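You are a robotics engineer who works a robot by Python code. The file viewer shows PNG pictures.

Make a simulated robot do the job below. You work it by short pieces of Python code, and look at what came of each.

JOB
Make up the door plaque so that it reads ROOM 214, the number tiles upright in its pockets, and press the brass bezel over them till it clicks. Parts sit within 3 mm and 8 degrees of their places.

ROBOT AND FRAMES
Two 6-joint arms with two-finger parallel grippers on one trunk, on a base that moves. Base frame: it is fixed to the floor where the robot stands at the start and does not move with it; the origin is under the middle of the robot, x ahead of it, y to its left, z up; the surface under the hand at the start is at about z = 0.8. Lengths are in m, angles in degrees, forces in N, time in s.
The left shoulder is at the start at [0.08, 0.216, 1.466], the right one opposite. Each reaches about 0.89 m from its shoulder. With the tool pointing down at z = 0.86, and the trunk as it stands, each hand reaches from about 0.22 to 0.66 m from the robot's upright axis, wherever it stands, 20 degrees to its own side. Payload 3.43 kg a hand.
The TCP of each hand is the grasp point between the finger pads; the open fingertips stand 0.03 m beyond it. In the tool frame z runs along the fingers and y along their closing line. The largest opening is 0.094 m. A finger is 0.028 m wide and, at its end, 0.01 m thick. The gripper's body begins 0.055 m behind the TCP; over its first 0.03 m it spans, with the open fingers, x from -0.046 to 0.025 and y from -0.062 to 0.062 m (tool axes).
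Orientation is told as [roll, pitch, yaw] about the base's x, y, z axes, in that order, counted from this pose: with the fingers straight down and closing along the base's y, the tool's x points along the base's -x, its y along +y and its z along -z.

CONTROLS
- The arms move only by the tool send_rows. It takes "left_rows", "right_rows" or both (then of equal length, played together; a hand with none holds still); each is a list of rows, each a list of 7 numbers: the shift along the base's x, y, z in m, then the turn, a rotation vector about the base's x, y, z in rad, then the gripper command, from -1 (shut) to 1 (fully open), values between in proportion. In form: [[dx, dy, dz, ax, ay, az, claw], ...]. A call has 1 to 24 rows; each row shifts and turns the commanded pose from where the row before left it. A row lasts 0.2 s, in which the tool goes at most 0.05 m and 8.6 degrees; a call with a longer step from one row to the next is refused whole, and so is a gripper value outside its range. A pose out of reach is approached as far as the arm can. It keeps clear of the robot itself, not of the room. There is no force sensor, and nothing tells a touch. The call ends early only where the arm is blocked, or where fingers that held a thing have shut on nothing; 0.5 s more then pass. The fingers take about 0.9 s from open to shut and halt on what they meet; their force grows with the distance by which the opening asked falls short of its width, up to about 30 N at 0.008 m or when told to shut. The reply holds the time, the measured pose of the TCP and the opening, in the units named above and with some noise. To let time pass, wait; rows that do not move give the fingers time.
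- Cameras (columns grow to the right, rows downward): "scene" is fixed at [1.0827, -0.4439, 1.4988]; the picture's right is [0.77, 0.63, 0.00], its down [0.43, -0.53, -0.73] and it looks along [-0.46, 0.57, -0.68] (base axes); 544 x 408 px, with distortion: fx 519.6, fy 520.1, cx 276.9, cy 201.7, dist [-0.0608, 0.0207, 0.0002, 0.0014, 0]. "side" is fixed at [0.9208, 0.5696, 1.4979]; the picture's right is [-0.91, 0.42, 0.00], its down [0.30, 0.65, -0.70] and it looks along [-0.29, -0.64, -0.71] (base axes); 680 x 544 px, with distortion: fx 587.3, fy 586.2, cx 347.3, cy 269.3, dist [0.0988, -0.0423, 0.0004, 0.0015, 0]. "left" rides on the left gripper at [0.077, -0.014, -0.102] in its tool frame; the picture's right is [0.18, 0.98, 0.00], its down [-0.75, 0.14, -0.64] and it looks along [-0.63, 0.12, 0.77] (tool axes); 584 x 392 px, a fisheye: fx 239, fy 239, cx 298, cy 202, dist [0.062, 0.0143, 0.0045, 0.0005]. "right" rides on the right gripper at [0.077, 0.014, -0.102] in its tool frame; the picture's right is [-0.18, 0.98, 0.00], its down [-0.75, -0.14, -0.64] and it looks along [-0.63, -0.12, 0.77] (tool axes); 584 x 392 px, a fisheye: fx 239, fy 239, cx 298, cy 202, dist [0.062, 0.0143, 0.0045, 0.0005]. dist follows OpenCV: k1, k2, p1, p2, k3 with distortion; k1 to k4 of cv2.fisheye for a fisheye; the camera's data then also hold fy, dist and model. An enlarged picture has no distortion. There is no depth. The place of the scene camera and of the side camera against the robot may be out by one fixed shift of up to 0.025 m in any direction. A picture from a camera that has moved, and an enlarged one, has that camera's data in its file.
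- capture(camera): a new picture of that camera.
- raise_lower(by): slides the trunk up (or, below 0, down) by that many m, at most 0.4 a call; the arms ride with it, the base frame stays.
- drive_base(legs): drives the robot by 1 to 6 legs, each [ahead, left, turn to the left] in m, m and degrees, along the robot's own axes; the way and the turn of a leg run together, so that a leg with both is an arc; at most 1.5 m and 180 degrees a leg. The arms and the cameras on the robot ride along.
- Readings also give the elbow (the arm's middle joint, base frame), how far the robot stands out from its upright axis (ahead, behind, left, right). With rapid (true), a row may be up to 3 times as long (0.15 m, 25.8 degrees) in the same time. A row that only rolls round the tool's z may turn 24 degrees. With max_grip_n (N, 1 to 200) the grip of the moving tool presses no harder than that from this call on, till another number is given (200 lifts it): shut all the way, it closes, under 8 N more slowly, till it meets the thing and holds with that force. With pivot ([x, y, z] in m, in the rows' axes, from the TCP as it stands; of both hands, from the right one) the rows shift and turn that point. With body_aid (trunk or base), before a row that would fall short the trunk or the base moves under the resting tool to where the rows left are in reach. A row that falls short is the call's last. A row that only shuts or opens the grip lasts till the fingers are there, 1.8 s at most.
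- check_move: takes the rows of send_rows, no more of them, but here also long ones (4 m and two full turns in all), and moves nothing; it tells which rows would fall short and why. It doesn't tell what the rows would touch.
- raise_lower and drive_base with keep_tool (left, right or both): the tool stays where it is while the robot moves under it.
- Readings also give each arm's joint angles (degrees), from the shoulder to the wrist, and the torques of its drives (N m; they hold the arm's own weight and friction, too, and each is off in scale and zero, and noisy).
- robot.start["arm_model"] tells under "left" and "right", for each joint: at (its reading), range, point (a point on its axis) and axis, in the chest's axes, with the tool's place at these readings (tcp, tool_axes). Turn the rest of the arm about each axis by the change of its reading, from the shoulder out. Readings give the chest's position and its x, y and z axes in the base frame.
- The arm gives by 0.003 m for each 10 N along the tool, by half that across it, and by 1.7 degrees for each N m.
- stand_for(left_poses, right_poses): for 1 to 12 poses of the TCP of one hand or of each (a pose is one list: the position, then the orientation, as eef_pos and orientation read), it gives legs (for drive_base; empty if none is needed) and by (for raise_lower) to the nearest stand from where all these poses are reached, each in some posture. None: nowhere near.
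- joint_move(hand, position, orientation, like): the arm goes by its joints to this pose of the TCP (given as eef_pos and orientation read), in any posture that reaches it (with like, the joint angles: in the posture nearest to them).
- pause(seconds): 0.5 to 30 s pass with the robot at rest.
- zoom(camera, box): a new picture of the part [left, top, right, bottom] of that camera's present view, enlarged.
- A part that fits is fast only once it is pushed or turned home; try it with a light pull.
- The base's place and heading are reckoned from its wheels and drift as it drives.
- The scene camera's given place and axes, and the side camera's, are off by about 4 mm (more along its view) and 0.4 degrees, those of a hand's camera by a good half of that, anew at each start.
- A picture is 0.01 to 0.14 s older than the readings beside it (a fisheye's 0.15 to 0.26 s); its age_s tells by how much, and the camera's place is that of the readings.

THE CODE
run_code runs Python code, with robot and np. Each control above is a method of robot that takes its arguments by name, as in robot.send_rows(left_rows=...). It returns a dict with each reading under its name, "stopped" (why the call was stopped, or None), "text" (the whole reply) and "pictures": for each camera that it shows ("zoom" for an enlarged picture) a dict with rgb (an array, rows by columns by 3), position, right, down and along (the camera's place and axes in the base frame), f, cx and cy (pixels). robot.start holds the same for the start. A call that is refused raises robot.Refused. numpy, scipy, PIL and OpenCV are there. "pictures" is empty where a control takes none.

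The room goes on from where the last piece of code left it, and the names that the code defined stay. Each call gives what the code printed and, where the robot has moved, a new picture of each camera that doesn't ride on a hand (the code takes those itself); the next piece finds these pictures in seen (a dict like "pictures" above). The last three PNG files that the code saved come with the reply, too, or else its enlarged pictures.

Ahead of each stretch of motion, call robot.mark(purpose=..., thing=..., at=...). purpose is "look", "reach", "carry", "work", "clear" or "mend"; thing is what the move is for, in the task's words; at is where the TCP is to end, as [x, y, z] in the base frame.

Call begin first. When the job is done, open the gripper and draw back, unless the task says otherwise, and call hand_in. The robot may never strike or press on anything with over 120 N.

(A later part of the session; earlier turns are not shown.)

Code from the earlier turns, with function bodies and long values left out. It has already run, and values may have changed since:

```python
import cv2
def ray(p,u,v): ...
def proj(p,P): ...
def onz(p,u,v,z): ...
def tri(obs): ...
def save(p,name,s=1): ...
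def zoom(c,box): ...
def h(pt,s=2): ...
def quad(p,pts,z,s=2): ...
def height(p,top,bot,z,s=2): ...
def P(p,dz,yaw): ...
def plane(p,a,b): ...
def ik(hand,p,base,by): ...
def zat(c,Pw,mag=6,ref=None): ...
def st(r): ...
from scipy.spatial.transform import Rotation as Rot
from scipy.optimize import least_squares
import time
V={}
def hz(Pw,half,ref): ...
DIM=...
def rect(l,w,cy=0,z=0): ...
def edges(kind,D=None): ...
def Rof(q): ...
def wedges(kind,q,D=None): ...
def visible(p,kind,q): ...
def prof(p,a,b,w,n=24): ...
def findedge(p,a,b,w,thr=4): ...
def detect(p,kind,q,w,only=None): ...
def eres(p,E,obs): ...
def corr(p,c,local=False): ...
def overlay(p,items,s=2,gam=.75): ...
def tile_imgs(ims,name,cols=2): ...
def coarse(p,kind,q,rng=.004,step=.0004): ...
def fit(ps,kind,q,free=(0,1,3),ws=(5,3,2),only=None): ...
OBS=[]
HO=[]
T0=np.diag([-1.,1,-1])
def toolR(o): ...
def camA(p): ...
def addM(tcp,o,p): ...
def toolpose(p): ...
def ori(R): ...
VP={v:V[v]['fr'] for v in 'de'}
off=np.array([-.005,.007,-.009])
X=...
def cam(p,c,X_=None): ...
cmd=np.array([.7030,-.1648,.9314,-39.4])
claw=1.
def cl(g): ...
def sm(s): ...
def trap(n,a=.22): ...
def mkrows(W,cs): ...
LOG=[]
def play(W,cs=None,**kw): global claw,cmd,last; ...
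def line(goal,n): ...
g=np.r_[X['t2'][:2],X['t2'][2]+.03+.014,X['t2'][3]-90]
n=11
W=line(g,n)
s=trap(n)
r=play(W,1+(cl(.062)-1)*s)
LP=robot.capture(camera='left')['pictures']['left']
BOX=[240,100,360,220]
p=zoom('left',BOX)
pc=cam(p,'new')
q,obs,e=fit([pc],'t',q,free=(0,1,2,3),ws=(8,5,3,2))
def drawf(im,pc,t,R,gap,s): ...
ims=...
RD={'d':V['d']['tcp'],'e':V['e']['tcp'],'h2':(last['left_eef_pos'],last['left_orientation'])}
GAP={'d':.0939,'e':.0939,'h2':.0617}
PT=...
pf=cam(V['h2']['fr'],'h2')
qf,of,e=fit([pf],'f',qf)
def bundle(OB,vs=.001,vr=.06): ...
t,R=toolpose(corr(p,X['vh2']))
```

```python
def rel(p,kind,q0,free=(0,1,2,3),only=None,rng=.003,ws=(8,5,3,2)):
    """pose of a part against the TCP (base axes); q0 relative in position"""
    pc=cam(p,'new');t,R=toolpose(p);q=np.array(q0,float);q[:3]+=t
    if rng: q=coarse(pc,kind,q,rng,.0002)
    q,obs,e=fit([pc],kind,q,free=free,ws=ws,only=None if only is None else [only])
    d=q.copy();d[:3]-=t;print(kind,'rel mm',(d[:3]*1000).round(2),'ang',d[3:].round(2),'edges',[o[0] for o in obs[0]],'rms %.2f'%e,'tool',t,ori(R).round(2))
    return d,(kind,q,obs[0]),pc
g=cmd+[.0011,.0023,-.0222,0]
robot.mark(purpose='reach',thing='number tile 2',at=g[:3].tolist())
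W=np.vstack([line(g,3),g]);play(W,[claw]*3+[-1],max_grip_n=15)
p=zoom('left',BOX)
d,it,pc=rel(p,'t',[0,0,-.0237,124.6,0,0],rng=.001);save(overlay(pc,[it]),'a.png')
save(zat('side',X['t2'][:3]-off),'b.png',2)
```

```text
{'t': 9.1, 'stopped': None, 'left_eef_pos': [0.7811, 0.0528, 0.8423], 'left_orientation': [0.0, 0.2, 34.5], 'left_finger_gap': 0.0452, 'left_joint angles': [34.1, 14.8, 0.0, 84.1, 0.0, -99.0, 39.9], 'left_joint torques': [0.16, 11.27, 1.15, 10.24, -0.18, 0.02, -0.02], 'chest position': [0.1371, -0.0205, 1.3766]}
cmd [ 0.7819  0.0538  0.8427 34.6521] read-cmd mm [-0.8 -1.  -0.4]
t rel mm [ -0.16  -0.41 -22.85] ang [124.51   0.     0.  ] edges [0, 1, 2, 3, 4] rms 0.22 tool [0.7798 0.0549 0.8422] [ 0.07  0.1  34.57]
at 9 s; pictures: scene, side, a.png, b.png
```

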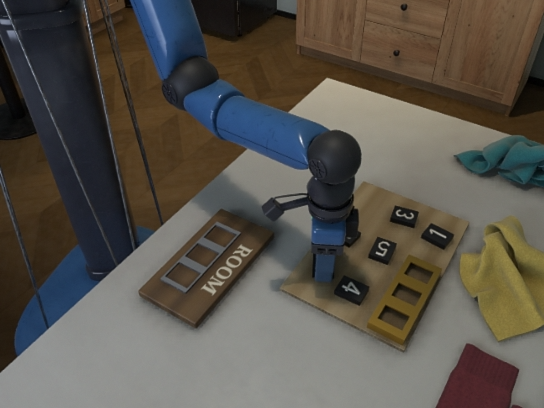

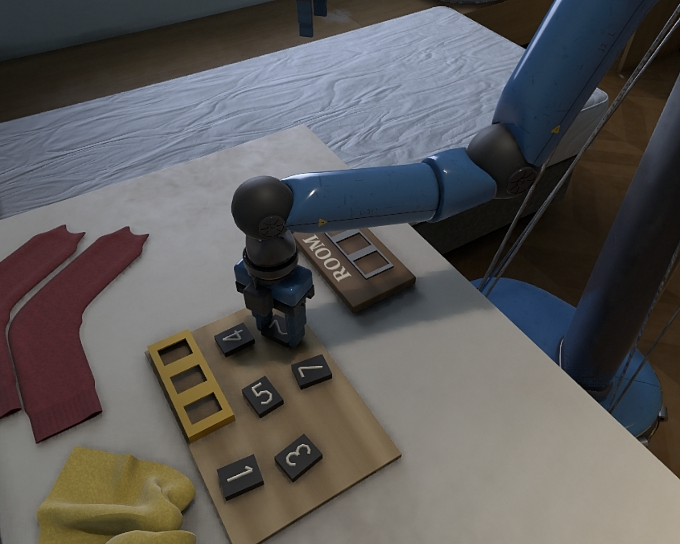

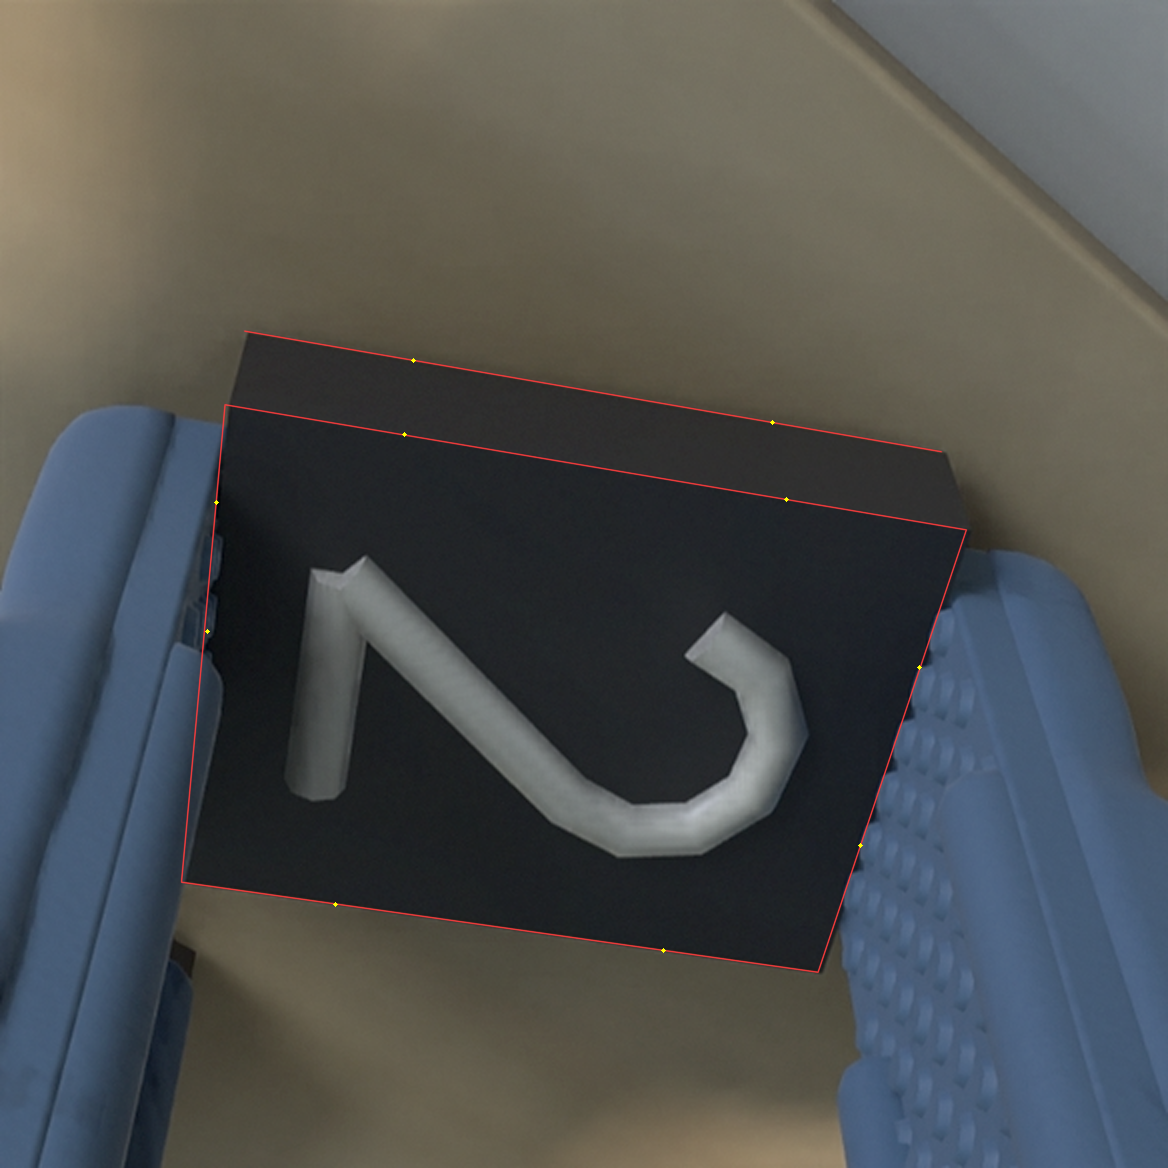

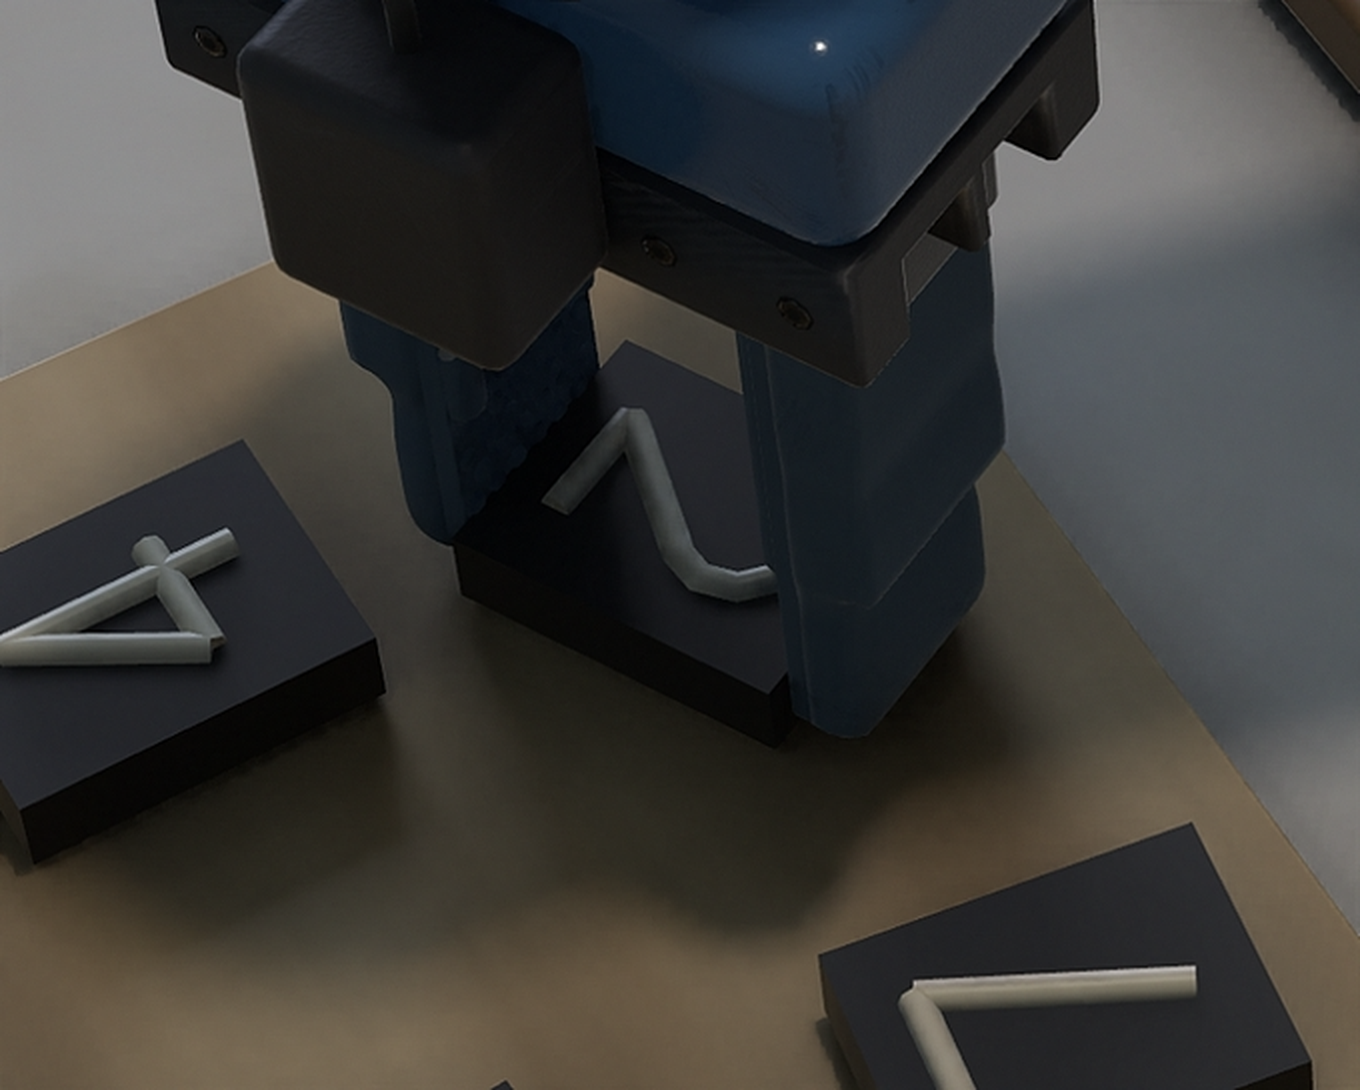

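```python
def pocket(k,F=None):
    F=X['fr'] if F is None else F;a=np.radians(F[3]);return F[:3]+(1-k)*DIM['pitch']*np.array([-np.sin(a),np.cos(a),0])
def arc(goal,n,ztop,up=2,dn=2):
    goal=np.array(goal,float);s=np.r_[0,trap(n-2,.28),1];W=cmd+s[:,None]*(goal-cmd);i=np.arange(1,n+1)
    W[:,2]=cmd[2]+(ztop-cmd[2])*np.sin(np.pi/2*np.clip(i/(up+2),0,1))+(goal[2]-ztop)*sm((i-(n-dn-2))/(dn+2))
    return W
def go(goal,ns,ztop,c=None,**kw):
    for n in ns:
        W=arc(goal,n,ztop)
        try: return play(W,None if c is None else claw+(c-claw)*np.clip((np.arange(n)-1)/3,0,1),**kw)
        except robot.Refused as e: print('refused',n,e)
CO=np.array([.0004,.0008,0])
g=np.r_[pocket(0)+CO+[0,0,.034+.005],X['fr'][3]-90+.08]
robot.mark(purpose='carry',thing='number tile 2',at=(g[:3]-[0,0,.009]).tolist())
go(g,[13,22],.885)
def shots(Pw):
    return dict(h=zoom('left',BOX),w=zoom('left',[205,60,395,250]),sd=zat('side',Pw-off),sc=zat('scene',Pw-off),rd=(last['left_eef_pos'],last['left_orientation']))
A=V['p0']=shots(pocket(0))
d,it,pc=rel(A['h'],'t',[0,0,-.023,7.3,0,0],rng=.001)
F0=np.r_[X['fr'][:3]-(cmd[:3]-CO),X['fr'][3]]
df,itf,pw=rel(A['w'],'f',F0)
save(overlay(pc,[it,itf[:2]]),'a.png');save(overlay(pw,[it[:2],itf]),'b.png');tile_imgs([A['sd']['rgb'],A['sc']['rgb']],'c.png')
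```

```text
refused 13 row 4 steps farther than a row can; nothing moved
{'t': 12.8, 'stopped': 'stopped in row 18 (left hand): the held thing left the tool; the commanded pose is now the measured one', 'left_eef_pos': [0.6215, -0.0033, 0.8842], 'left_orientation': [0.1, 0.1, -71.4], 'left_finger_gap': 0.0405, 'left_joint angles': [20.3, -7.1, 0.0, 117.7, -0.1, -110.6, -52.4], 'left_joint torques': [-0.52, 5.9, 0.88, 9.43, -0.1, 0.05, 0.0], 'chest position': [0.1367, -0.0206, 1.3766]}
cmd [  0.6025  -0.0102   0.8607 -82.6396] read-cmd mm [19.   6.9 23.5]
t rel mm [ -0.07  -0.83 -21.85] ang [4.44 0.   0.  ] edges [3] rms 0.00 tool [ 0.6216 -0.0038  0.883 ] [  0.22   0.07 -71.39]
f rel mm [  9.31 -48.73 -39.3 ] ang [7.59] edges [0, 4, 11, 16, 17] rms 0.38 tool [ 0.6216 -0.0038  0.8829] [  0.22   0.07 -71.4 ]
at 13 s; pictures: scene, side, a.png, b.png, c.png
```

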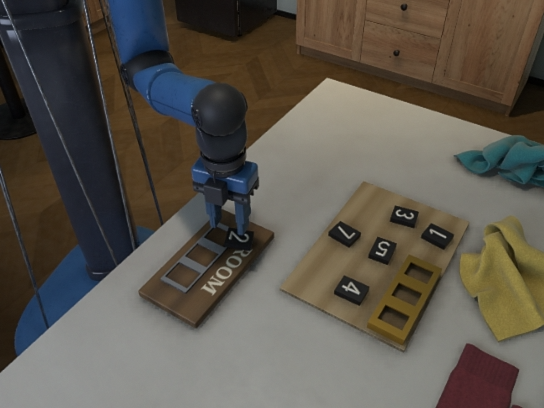

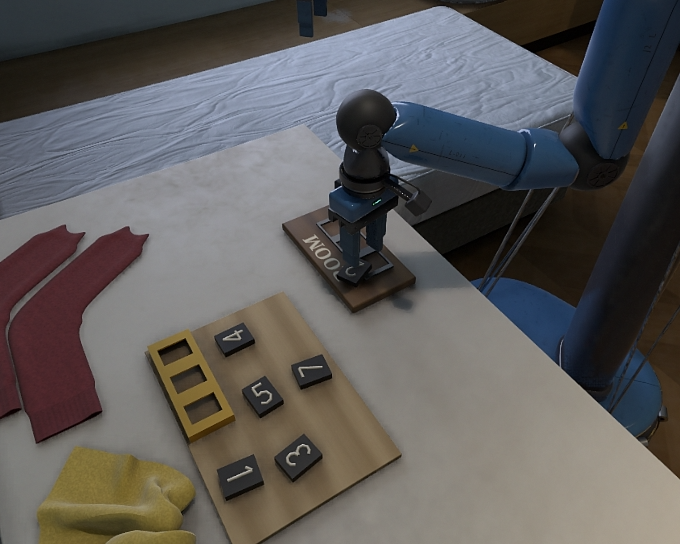

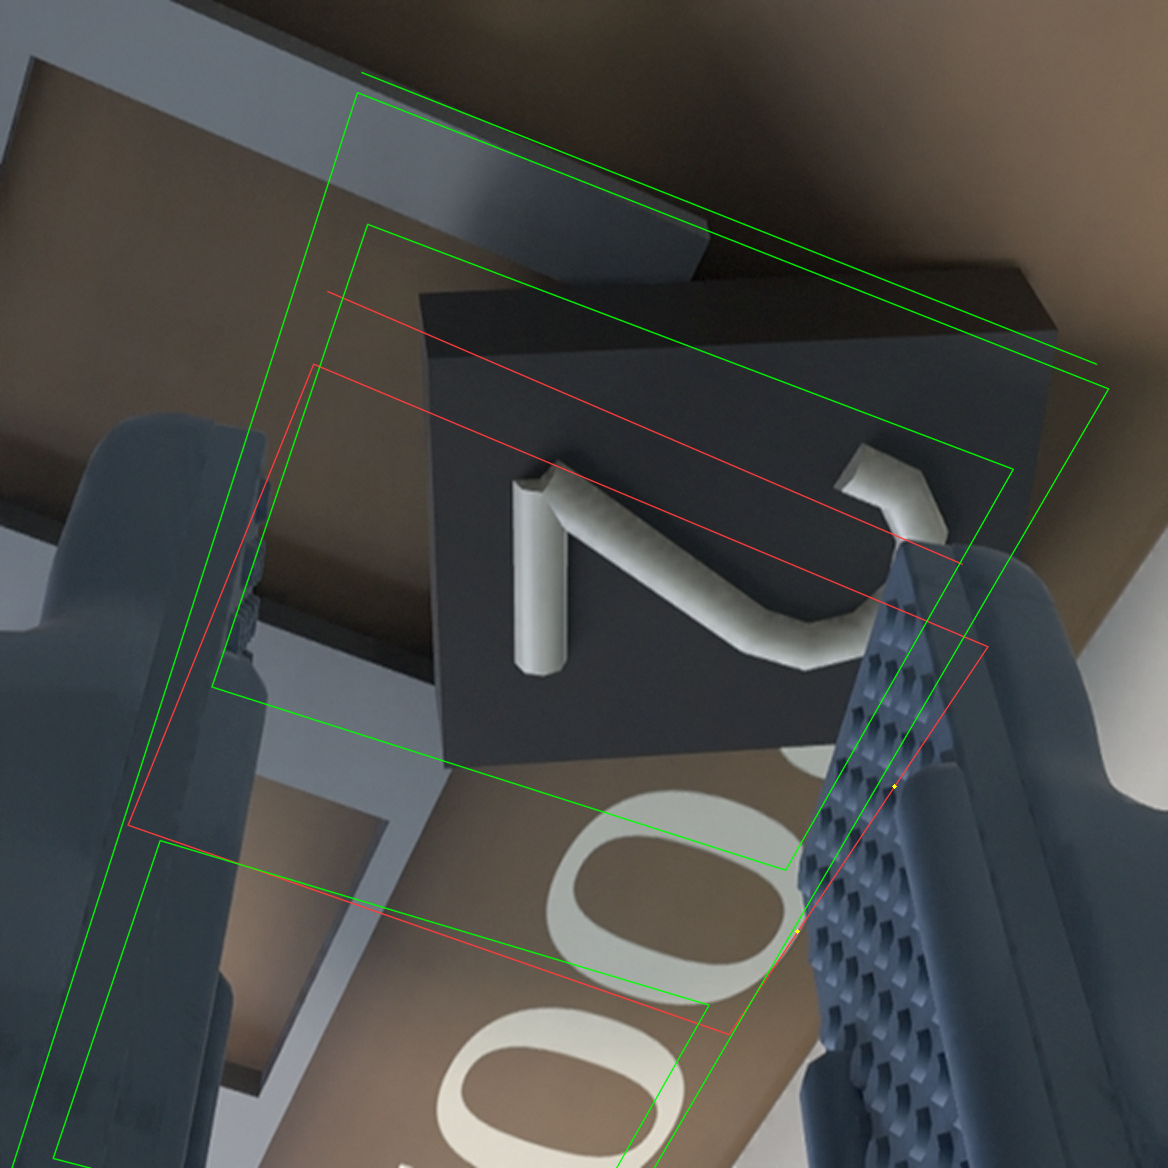

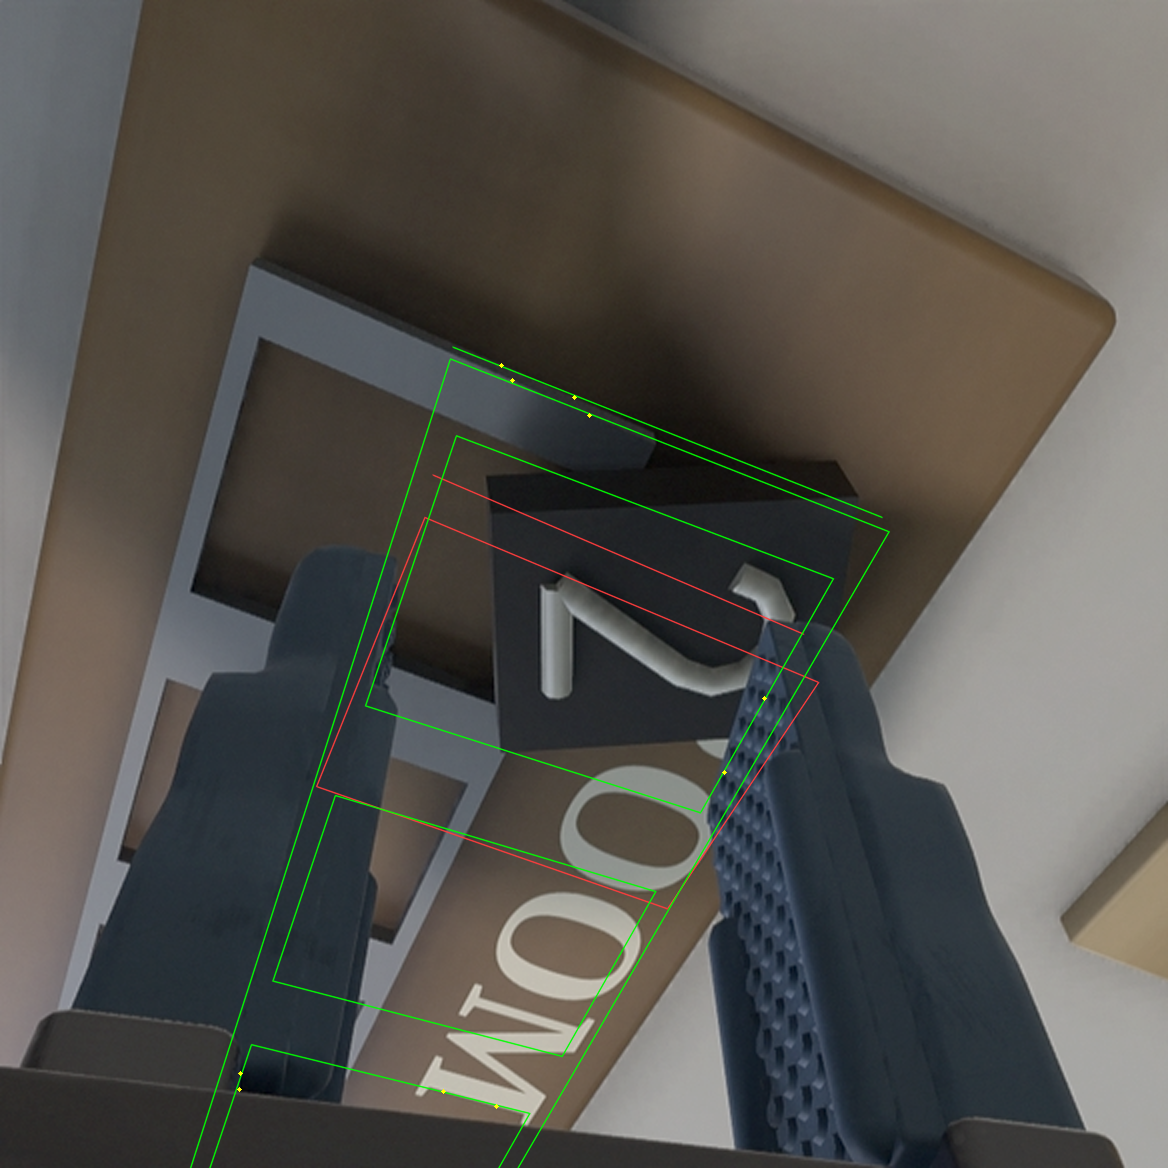

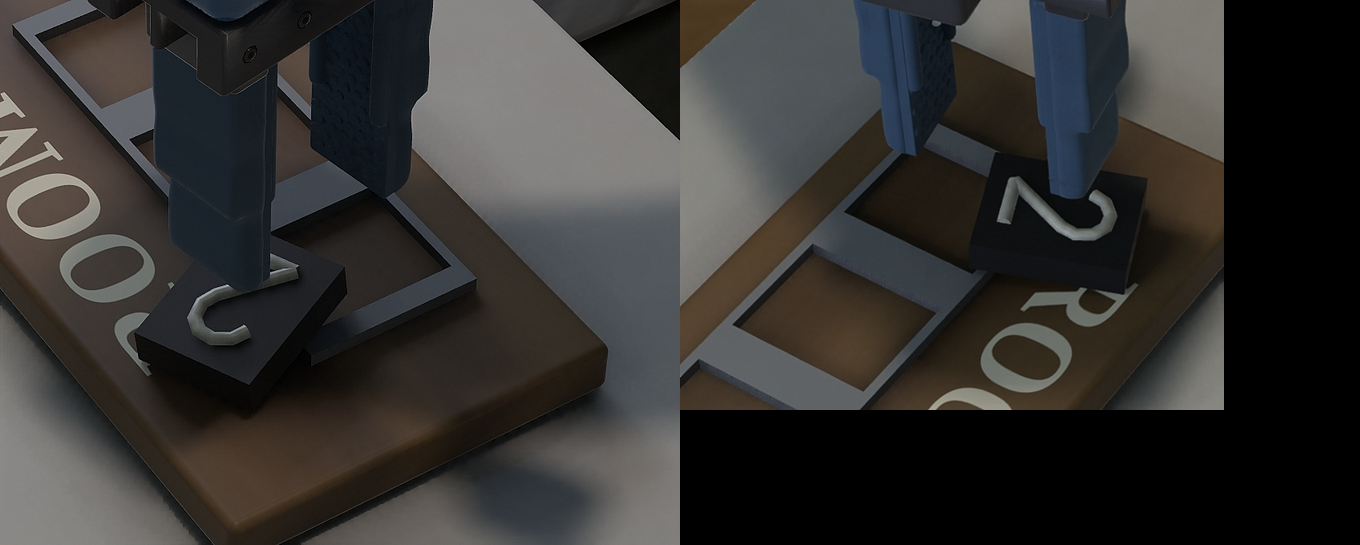

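```python
cmd=np.array([.6215,-.0035,.8838,-71.4])
ps=[cam(A['sd'],'side'),cam(A['sc'],'scene')]
qf,of,e=fit(ps,'f',X['fr']);print('frame',qf,X['fr'],e)
df,itf,pw=rel(A['w'],'f',np.r_[X['fr'][:3]-cmd[:3],X['fr'][3]])
tcp=X['fr'][:3]-df[:3];print('tcp by vision',tcp)
def placed(p,tcp):
    pc=cam(p,'new');pc['position']=pc['position']+tcp-toolpose(p)[0];return pc
ph=placed(A['h'],tcp)
C=[tri([(ph,*h(a)),(ps[0],*b),(ps[1],*c)]) for a,b,c in [((428,358),(346,267),(313,153)),((1057,329),(248,386),(467,177))]]+[tri([(ph,*h((446,768))),(ps[1],288,243)]),tri([(ps[0],135,333),(ps[1],451,270)])]
print(C);C=np.array([c[0] for c in C])
loc=np.array([[-.023,.018,0],[.023,.018,0],[-.023,-.018,0],[.023,-.018,0]])
s=least_squares(lambda q:(loc@Rof(q).T+q[:3]-C).ravel()*1000,np.r_[C.mean(0),30,0,0]);print(s.x,s.fun.round(1))
qt,ot,e=fit([ph]+ps,'t',s.x,free=range(6));print(qt,e)
save(overlay(ph,[('t',qt,ot[0]),('f',X['fr'])]),'a.png');tile_imgs([overlay(p,[('t',qt,o),('f',qf)],1) for p,o in zip(ps,ot[1:])],'b.png')
print(wedges('t',qt)[4:,0]-[0,0,X['fr'][2]])
```

```text
frame [ 0.6087 -0.0625  0.8217  7.2822] [ 0.6087 -0.0625  0.8217  7.2804] 0.2126102533116857
f rel mm [-17.15 -59.01 -62.39] ang [5.26] edges [0, 1, 3, 4, 8, 9, 10, 12, 13, 15, 17, 18, 19] rms 0.17 tool [ 0.6216 -0.0038  0.8829] [  0.22   0.07 -71.4 ]
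tcp by vision [ 0.6258 -0.0035  0.8841]
[(array([0.6098, 0.0046, 0.8359]), [1.6, 1.2, 1.0]), (array([0.6494, 0.028 , 0.8322]), [1.6, 1.6, 0.7]), (array([ 0.6283, -0.0265,  0.8352]), [0.5, 0.5]), (array([ 0.6671, -0.0014,  0.8297]), [0.5, 0.5])]
[ 0.6386  0.0012  0.8333 31.3782  2.6425  5.6259] [-0.  -0.   0.5 -0.5  0.5 -0.4  0.2  0.4 -0.5  0.4 -0.8  0.4]
[ 0.6379  0.0011  0.8325 31.0109  2.4704  5.8571] 0.11249068567592244
[[ 0.647   0.0282 -0.0016]
 [ 0.6079  0.0045  0.0031]
 [ 0.6263 -0.0263  0.0016]
 [ 0.6655 -0.0027 -0.0031]]
at 13 s; pictures: a.png, b.png
```

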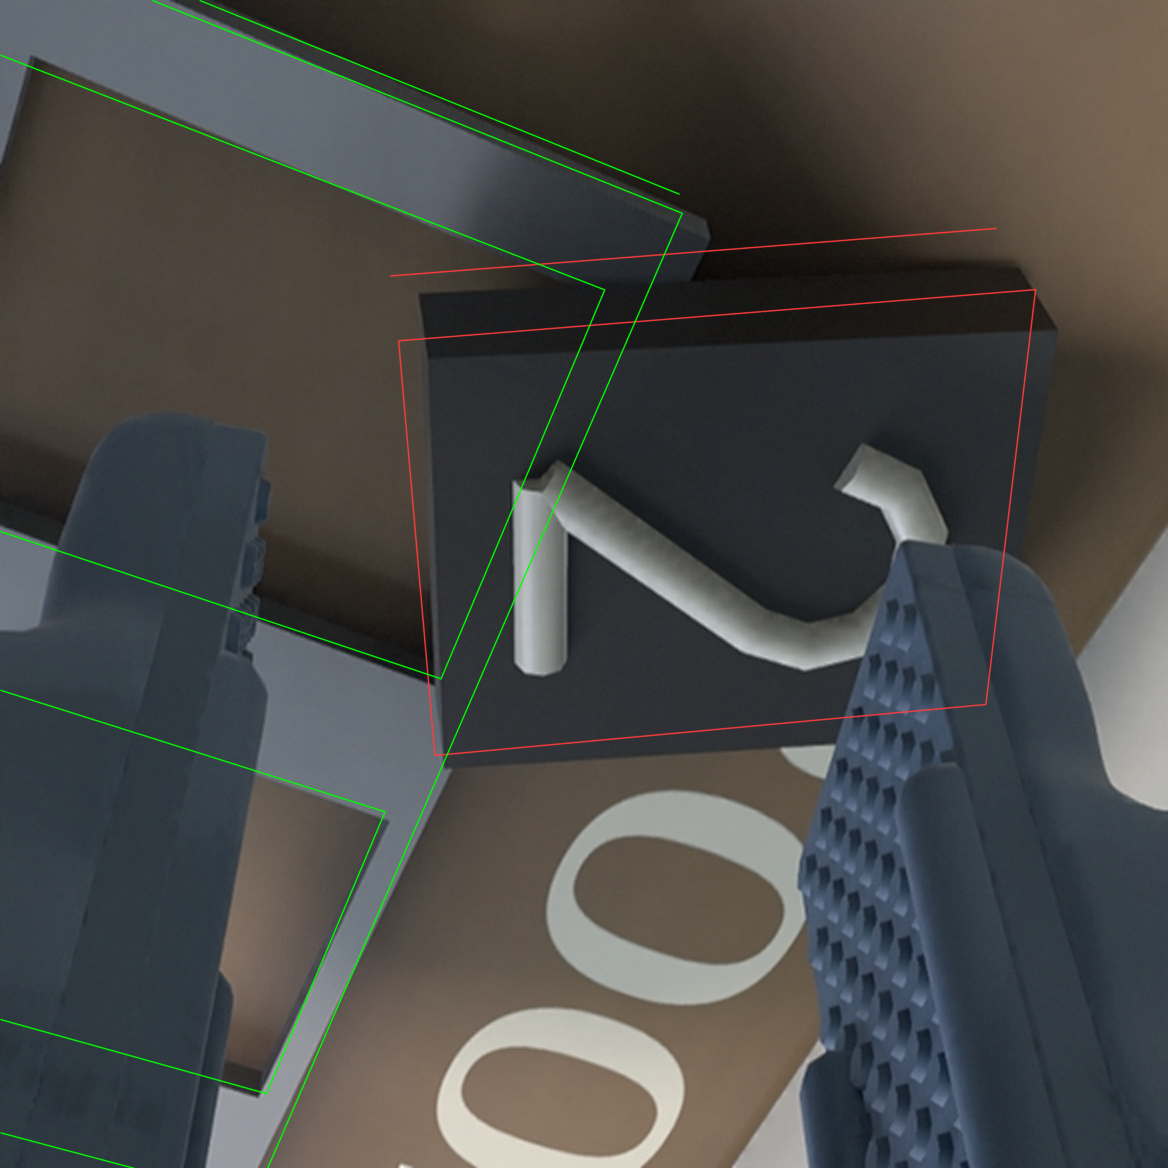

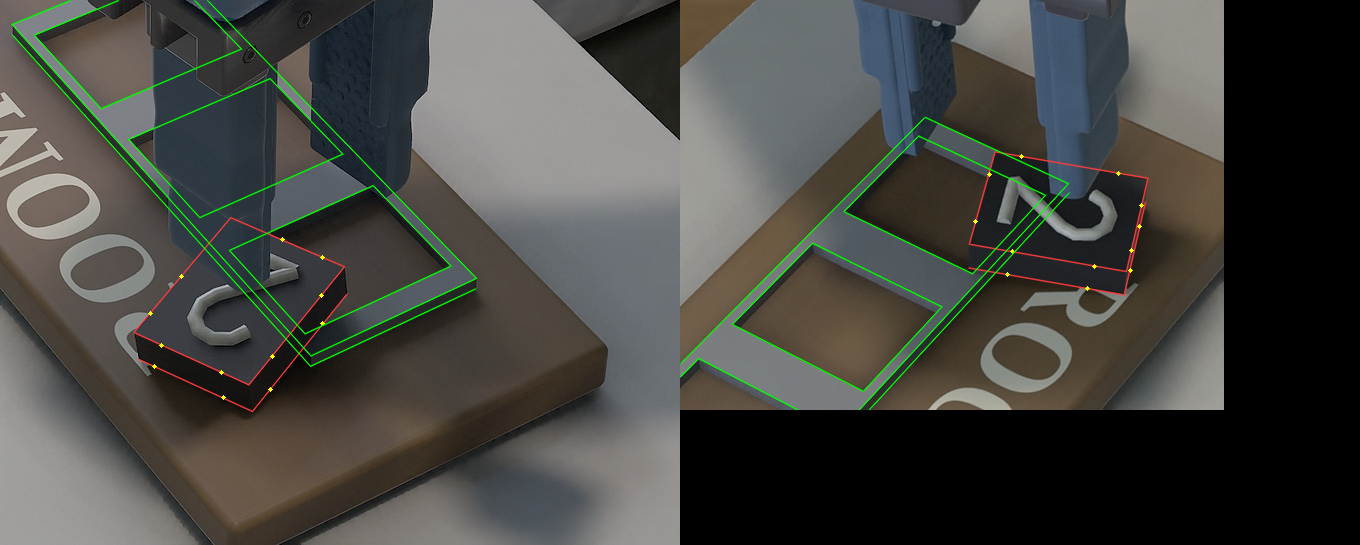

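```python
print({k:(A[k].get('age_s')) for k in ['h','w','sd','sc']})
A=V['p0']=shots(pocket(0)+[.015,0,.01])
print({k:(A[k].get('age_s')) for k in ['h','w','sd','sc']})
ps=[cam(A['sd'],'side'),cam(A['sc'],'scene')]
df,itf,pw=rel(A['w'],'f',np.r_[X['fr'][:3]-cmd[:3],X['fr'][3]],rng=.006)
tcp=X['fr'][:3]-df[:3];print('tcp by vision',tcp)
ph=placed(A['h'],tcp)
qt,ot,e=fit([ph]+ps,'t',qt,free=range(6));print(qt,e)
save(overlay(ph,[('t',qt,ot[0]),('f',X['fr'])]),'a.png');tile_imgs([overlay(p,[('t',qt,o),('f',qf)],1) for p,o in zip(ps,ot[1:])],'b.png')
print(wedges('t',qt)[4:,0]-[0,0,X['fr'][2]])
```

```text
{'h': 0.161, 'w': 0.181, 'sd': 0.025, 'sc': 0.043}
{'h': 0.155, 'w': 0.155, 'sd': 0.022, 'sc': 0.02}
f rel mm [-12.86 -59.08 -62.92] ang [7.2] edges [0, 1, 4, 8, 9, 10, 11, 12, 13, 14, 16, 17, 18] rms 0.22 tool [ 0.622  -0.0048  0.883 ] [  0.11   0.1  -71.5 ]
tcp by vision [ 0.6215 -0.0034  0.8847]
[ 0.6381  0.001   0.8327 30.9314  2.5912  5.6906] 0.43190123218263854
[[ 0.6473  0.0281 -0.0013]
 [ 0.6081  0.0045  0.0033]
 [ 0.6265 -0.0264  0.0016]
 [ 0.6657 -0.0028 -0.0029]]
at 14 s; pictures: a.png, b.png
```

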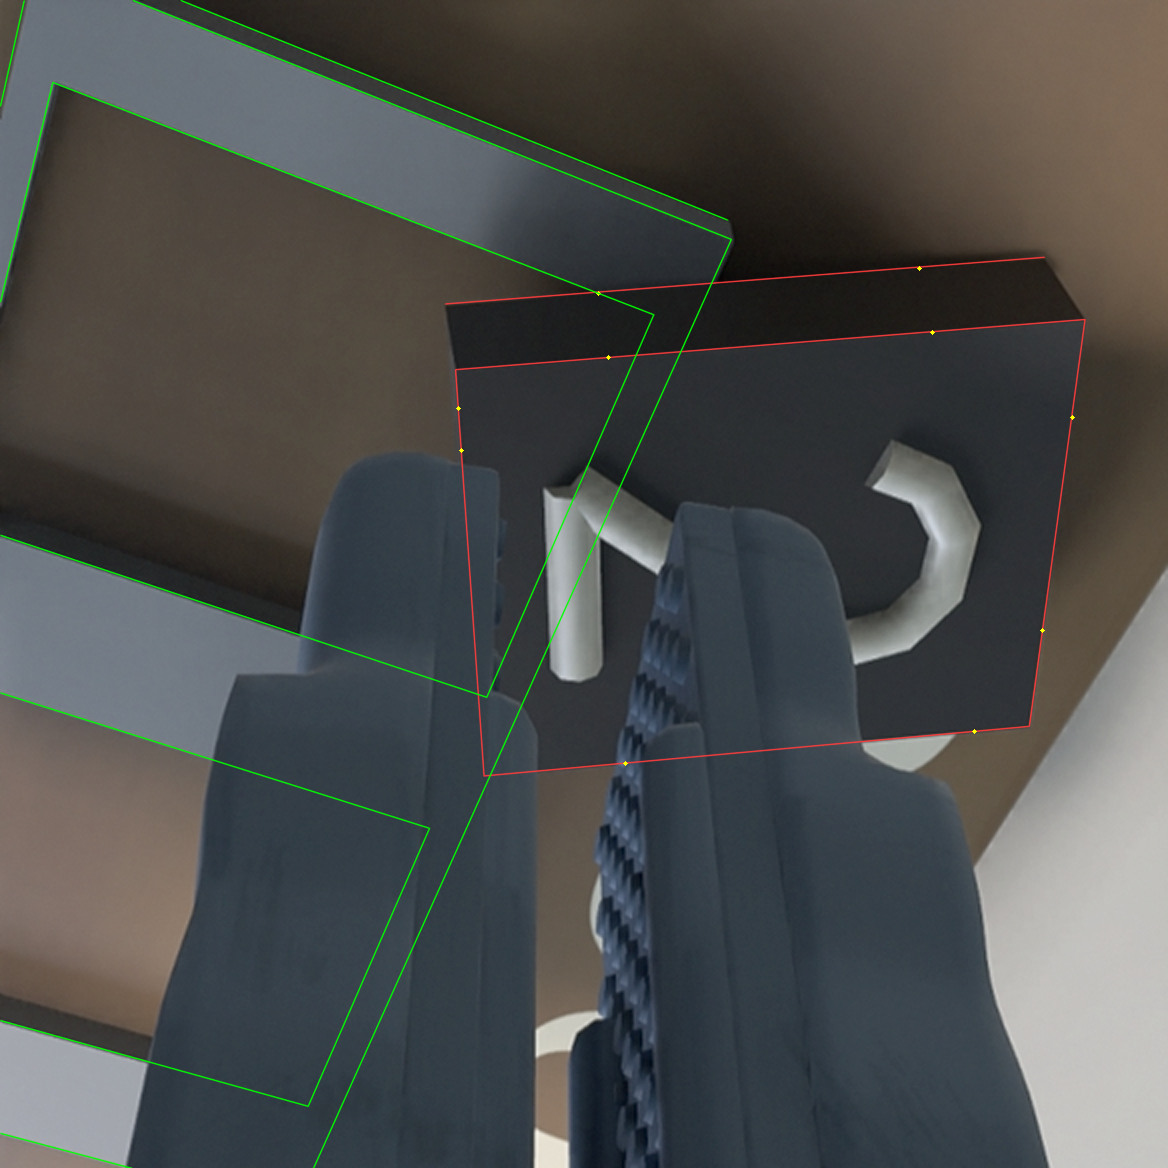

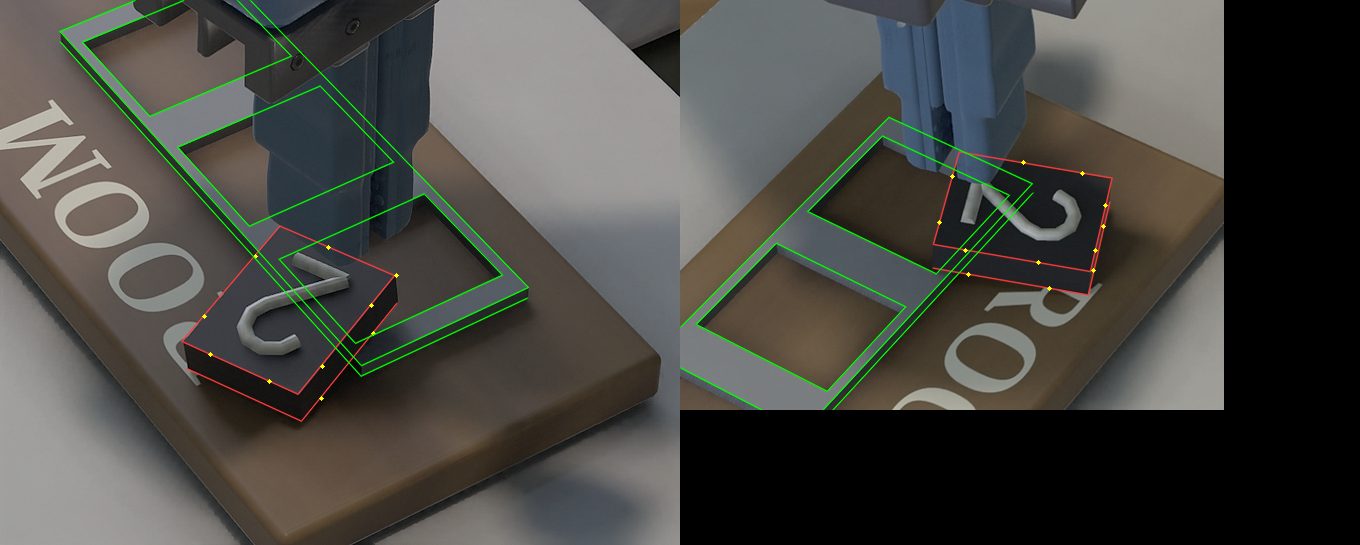

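```python
CP=np.array([.6215,-.0034,.8845]);CR=Rot.from_euler('xyz',[.1,.1,-71.45],degrees=True)
def Rz(a): return Rot.from_euler('z',a,degrees=True)
def rows6(Ps,Rs,cs):
    out=[];p0,r0=CP,CR
    for p,r,c in zip(Ps,Rs,cs):
        out.append([float(a) for a in np.r_[p-p0,(r*r0.inv()).as_rotvec(),c]]);p0,r0=p,r
    return out
def play6(Ps,Rs,cs=None,**kw):
    global CP,CR,claw,last
    cs=np.broadcast_to(claw if cs is None else cs,len(Ps))
    last=robot.send_rows(left_rows=rows6(Ps,Rs,cs),**kw);CP,CR,claw=np.array(Ps[-1]),Rs[-1],float(cs[-1]);st(last)
    if last['stopped']:
        CP=np.array(last['left_eef_pos']);CR=Rot.from_euler('xyz',last['left_orientation'],degrees=True);raise RuntimeError(last['stopped'])
    print('cmd',CP,CR.as_euler('xyz',degrees=True).round(2),'read-cmd mm',((np.array(last['left_eef_pos'])-CP)*1000).round(1));LOG.append((CP.copy(),last));return last
def seg(p1,r1,n,p0=None,r0=None):
    p0=CP if p0 is None else p0;r0=CR if r0 is None else r0;s=trap(n);rv=(r1*r0.inv()).as_rotvec()
    return [p0+a*(np.array(p1)-p0) for a in s],[Rot.from_rotvec(a*rv)*r0 for a in s]
Rt=Rot.from_matrix(Rof(qt));nz=Rt.apply([0,0,1]);Rg=Rt*Rz(-90);pg=qt[:3]+nz*.0205
Ps,Rs=seg(pg+nz*.017,Rg,6)
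print(robot.check_move(left_rows=rows6(Ps+[pg],Rs+[Rg],[cl(.056)]*7))['text'])
```

```text
every row is in reach
at 14 s; pictures: scene, side
```

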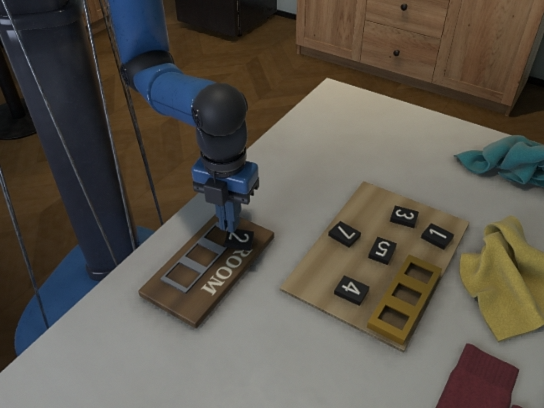

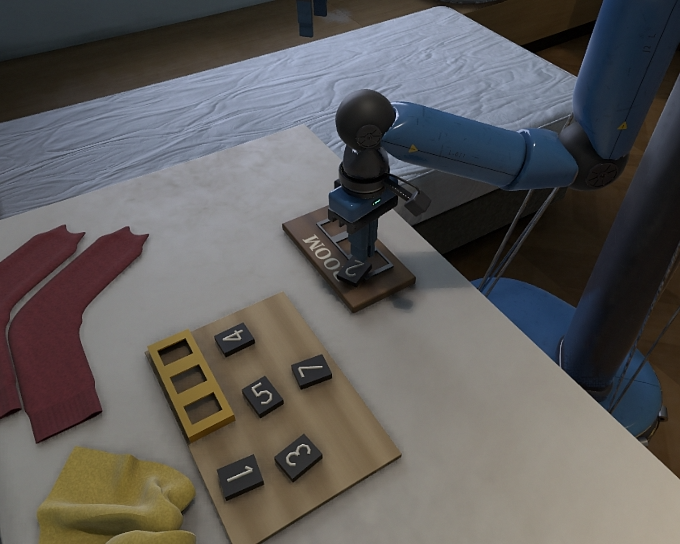

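```python
robot.mark(purpose='mend',thing='number tile 2',at=pg.tolist())
play6(Ps,Rs,cl(.057))
time.sleep(.4)
p=zoom('left',BOX)
d,it,pc=rel(p,'t',np.r_[qt[:3]-CP,qt[3:]])
print('in tile axes',Rt.inv().apply(d[:3])*1000)
save(overlay(pc,[it]),'a.png')
```

```text
{'t': 15.9, 'stopped': None, 'left_eef_pos': [0.6418, 0.002, 0.8683], 'left_orientation': [-5.9, 2.5, -59.5], 'left_finger_gap': 0.0566, 'left_joint angles': [24.2, -1.6, 0.0, 109.2, 2.6, -113.3, -43.1], 'left_joint torques': [0.24, 7.15, 0.88, 9.63, -0.15, -0.17, -0.07], 'chest position': [0.1368, -0.0206, 1.3766]}
cmd [0.6421 0.0015 0.87  ] [ -5.69   2.59 -59.2 ] read-cmd mm [-0.3  0.5 -1.7]
t rel mm [ -4.38  -1.43 -36.92] ang [31.24  2.59  5.69] edges [0, 1, 2, 3, 4] rms 0.22 tool [0.6415 0.0021 0.8688] [ -5.77   2.44 -59.25]
in tile axes [ -0.8062  -0.6576 -37.1919]
at 16 s; pictures: scene, side, a.png
```

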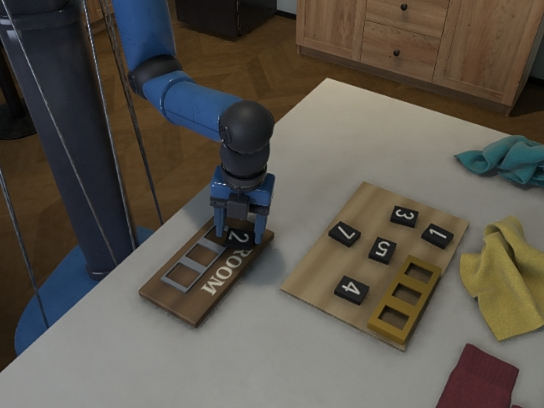

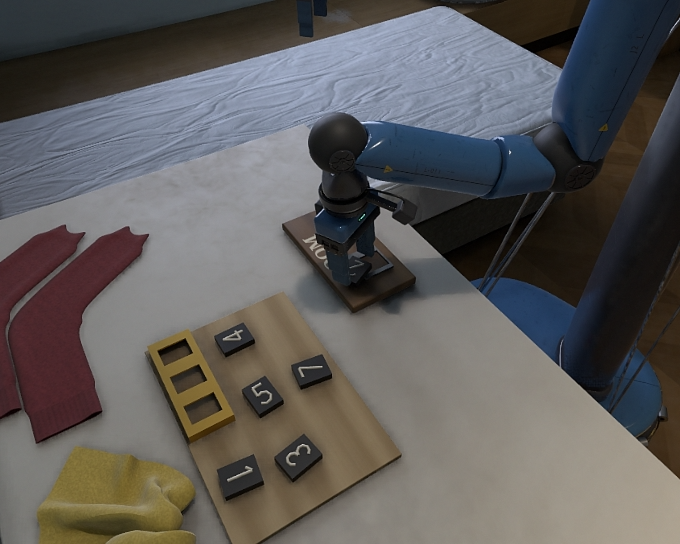

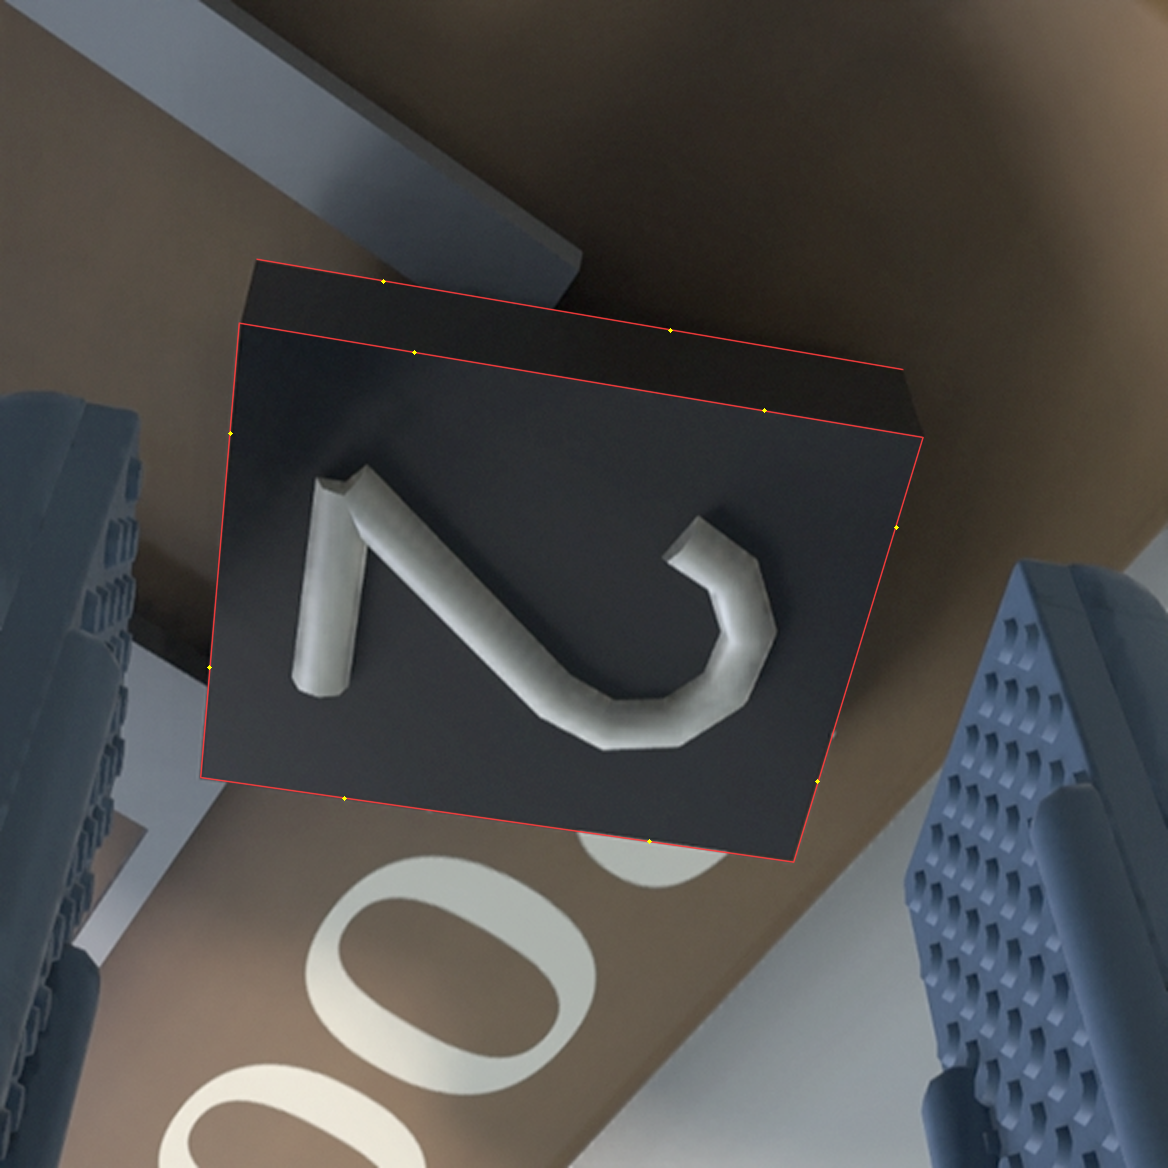

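```python
pg=CP+d[:3]+nz*.0205
Ps,Rs=seg(pg,Rz(.2)*Rg,3);play6(Ps+[pg],Rs+Rs[-1:],[claw]*3+[-1],max_grip_n=15)
def inhand(p,kind,z0,a0,only=None,free=(0,1,2,3),rng=.0015):
    """pose in the hand's level frame (x ahead at yaw 0, z up)"""
    pc=cam(p,'new');t,R=toolpose(p);Q=(R@T0).T
    pc['position']=Q@(pc['position']-t)
    for k in('right','down','along'): pc[k]=Q@pc[k]
    best=None
    for dz in (0,-.002,-.004):
        q=coarse(pc,kind,[0,0,z0+dz,a0,0,0],rng,.0002);q,obs,e=fit([pc],kind,q,free=free,ws=(8,5,3,2),only=None if only is None else [only])
        sc=sum(o[2] for o in obs[0])
        if best is None or sc>best[0]: best=(sc,q,obs,e)
    _,q,obs,e=best
    print('in hand mm',(q[:3]*1000).round(2),q[3:].round(2),[o[0] for o in obs[0]],'rms %.2f'%e);return q,overlay(pc,[(kind,q,obs[0])],1)
ims=[]
for i in range(2):
    qh,im=inhand(zoom('left',BOX),'t',-.0205,90);ims.append(im);time.sleep(.3)
ims+=[zat(c,qt[:3]-off)['rgb'] for c in('side','scene')];tile_imgs(ims,'a.png')
```

```text
{'t': 18.0, 'stopped': None, 'left_eef_pos': [0.6404, -0.0002, 0.8535], 'left_orientation': [-5.6, 2.7, -59.0], 'left_finger_gap': 0.0451, 'left_joint angles': [23.5, -2.2, 0.0, 106.9, 2.4, -110.5, -42.2], 'left_joint torques': [-0.18, 7.72, 0.74, 8.57, -0.13, -0.12, -0.05], 'chest position': [0.137, -0.0205, 1.3767]}
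cmd [0.64   0.0003 0.8534] [ -5.69   2.59 -59.  ] read-cmd mm [ 0.4 -0.5  0.1]
in hand mm [ -0.26  -0.27 -21.35] [90.08  0.    0.  ] [0, 1, 2, 3, 4] rms 0.33
in hand mm [ -0.25  -0.27 -21.36] [90.05  0.    0.  ] [0, 1, 2, 3, 4] rms 0.33
at 18 s; pictures: scene, side, a.png
```

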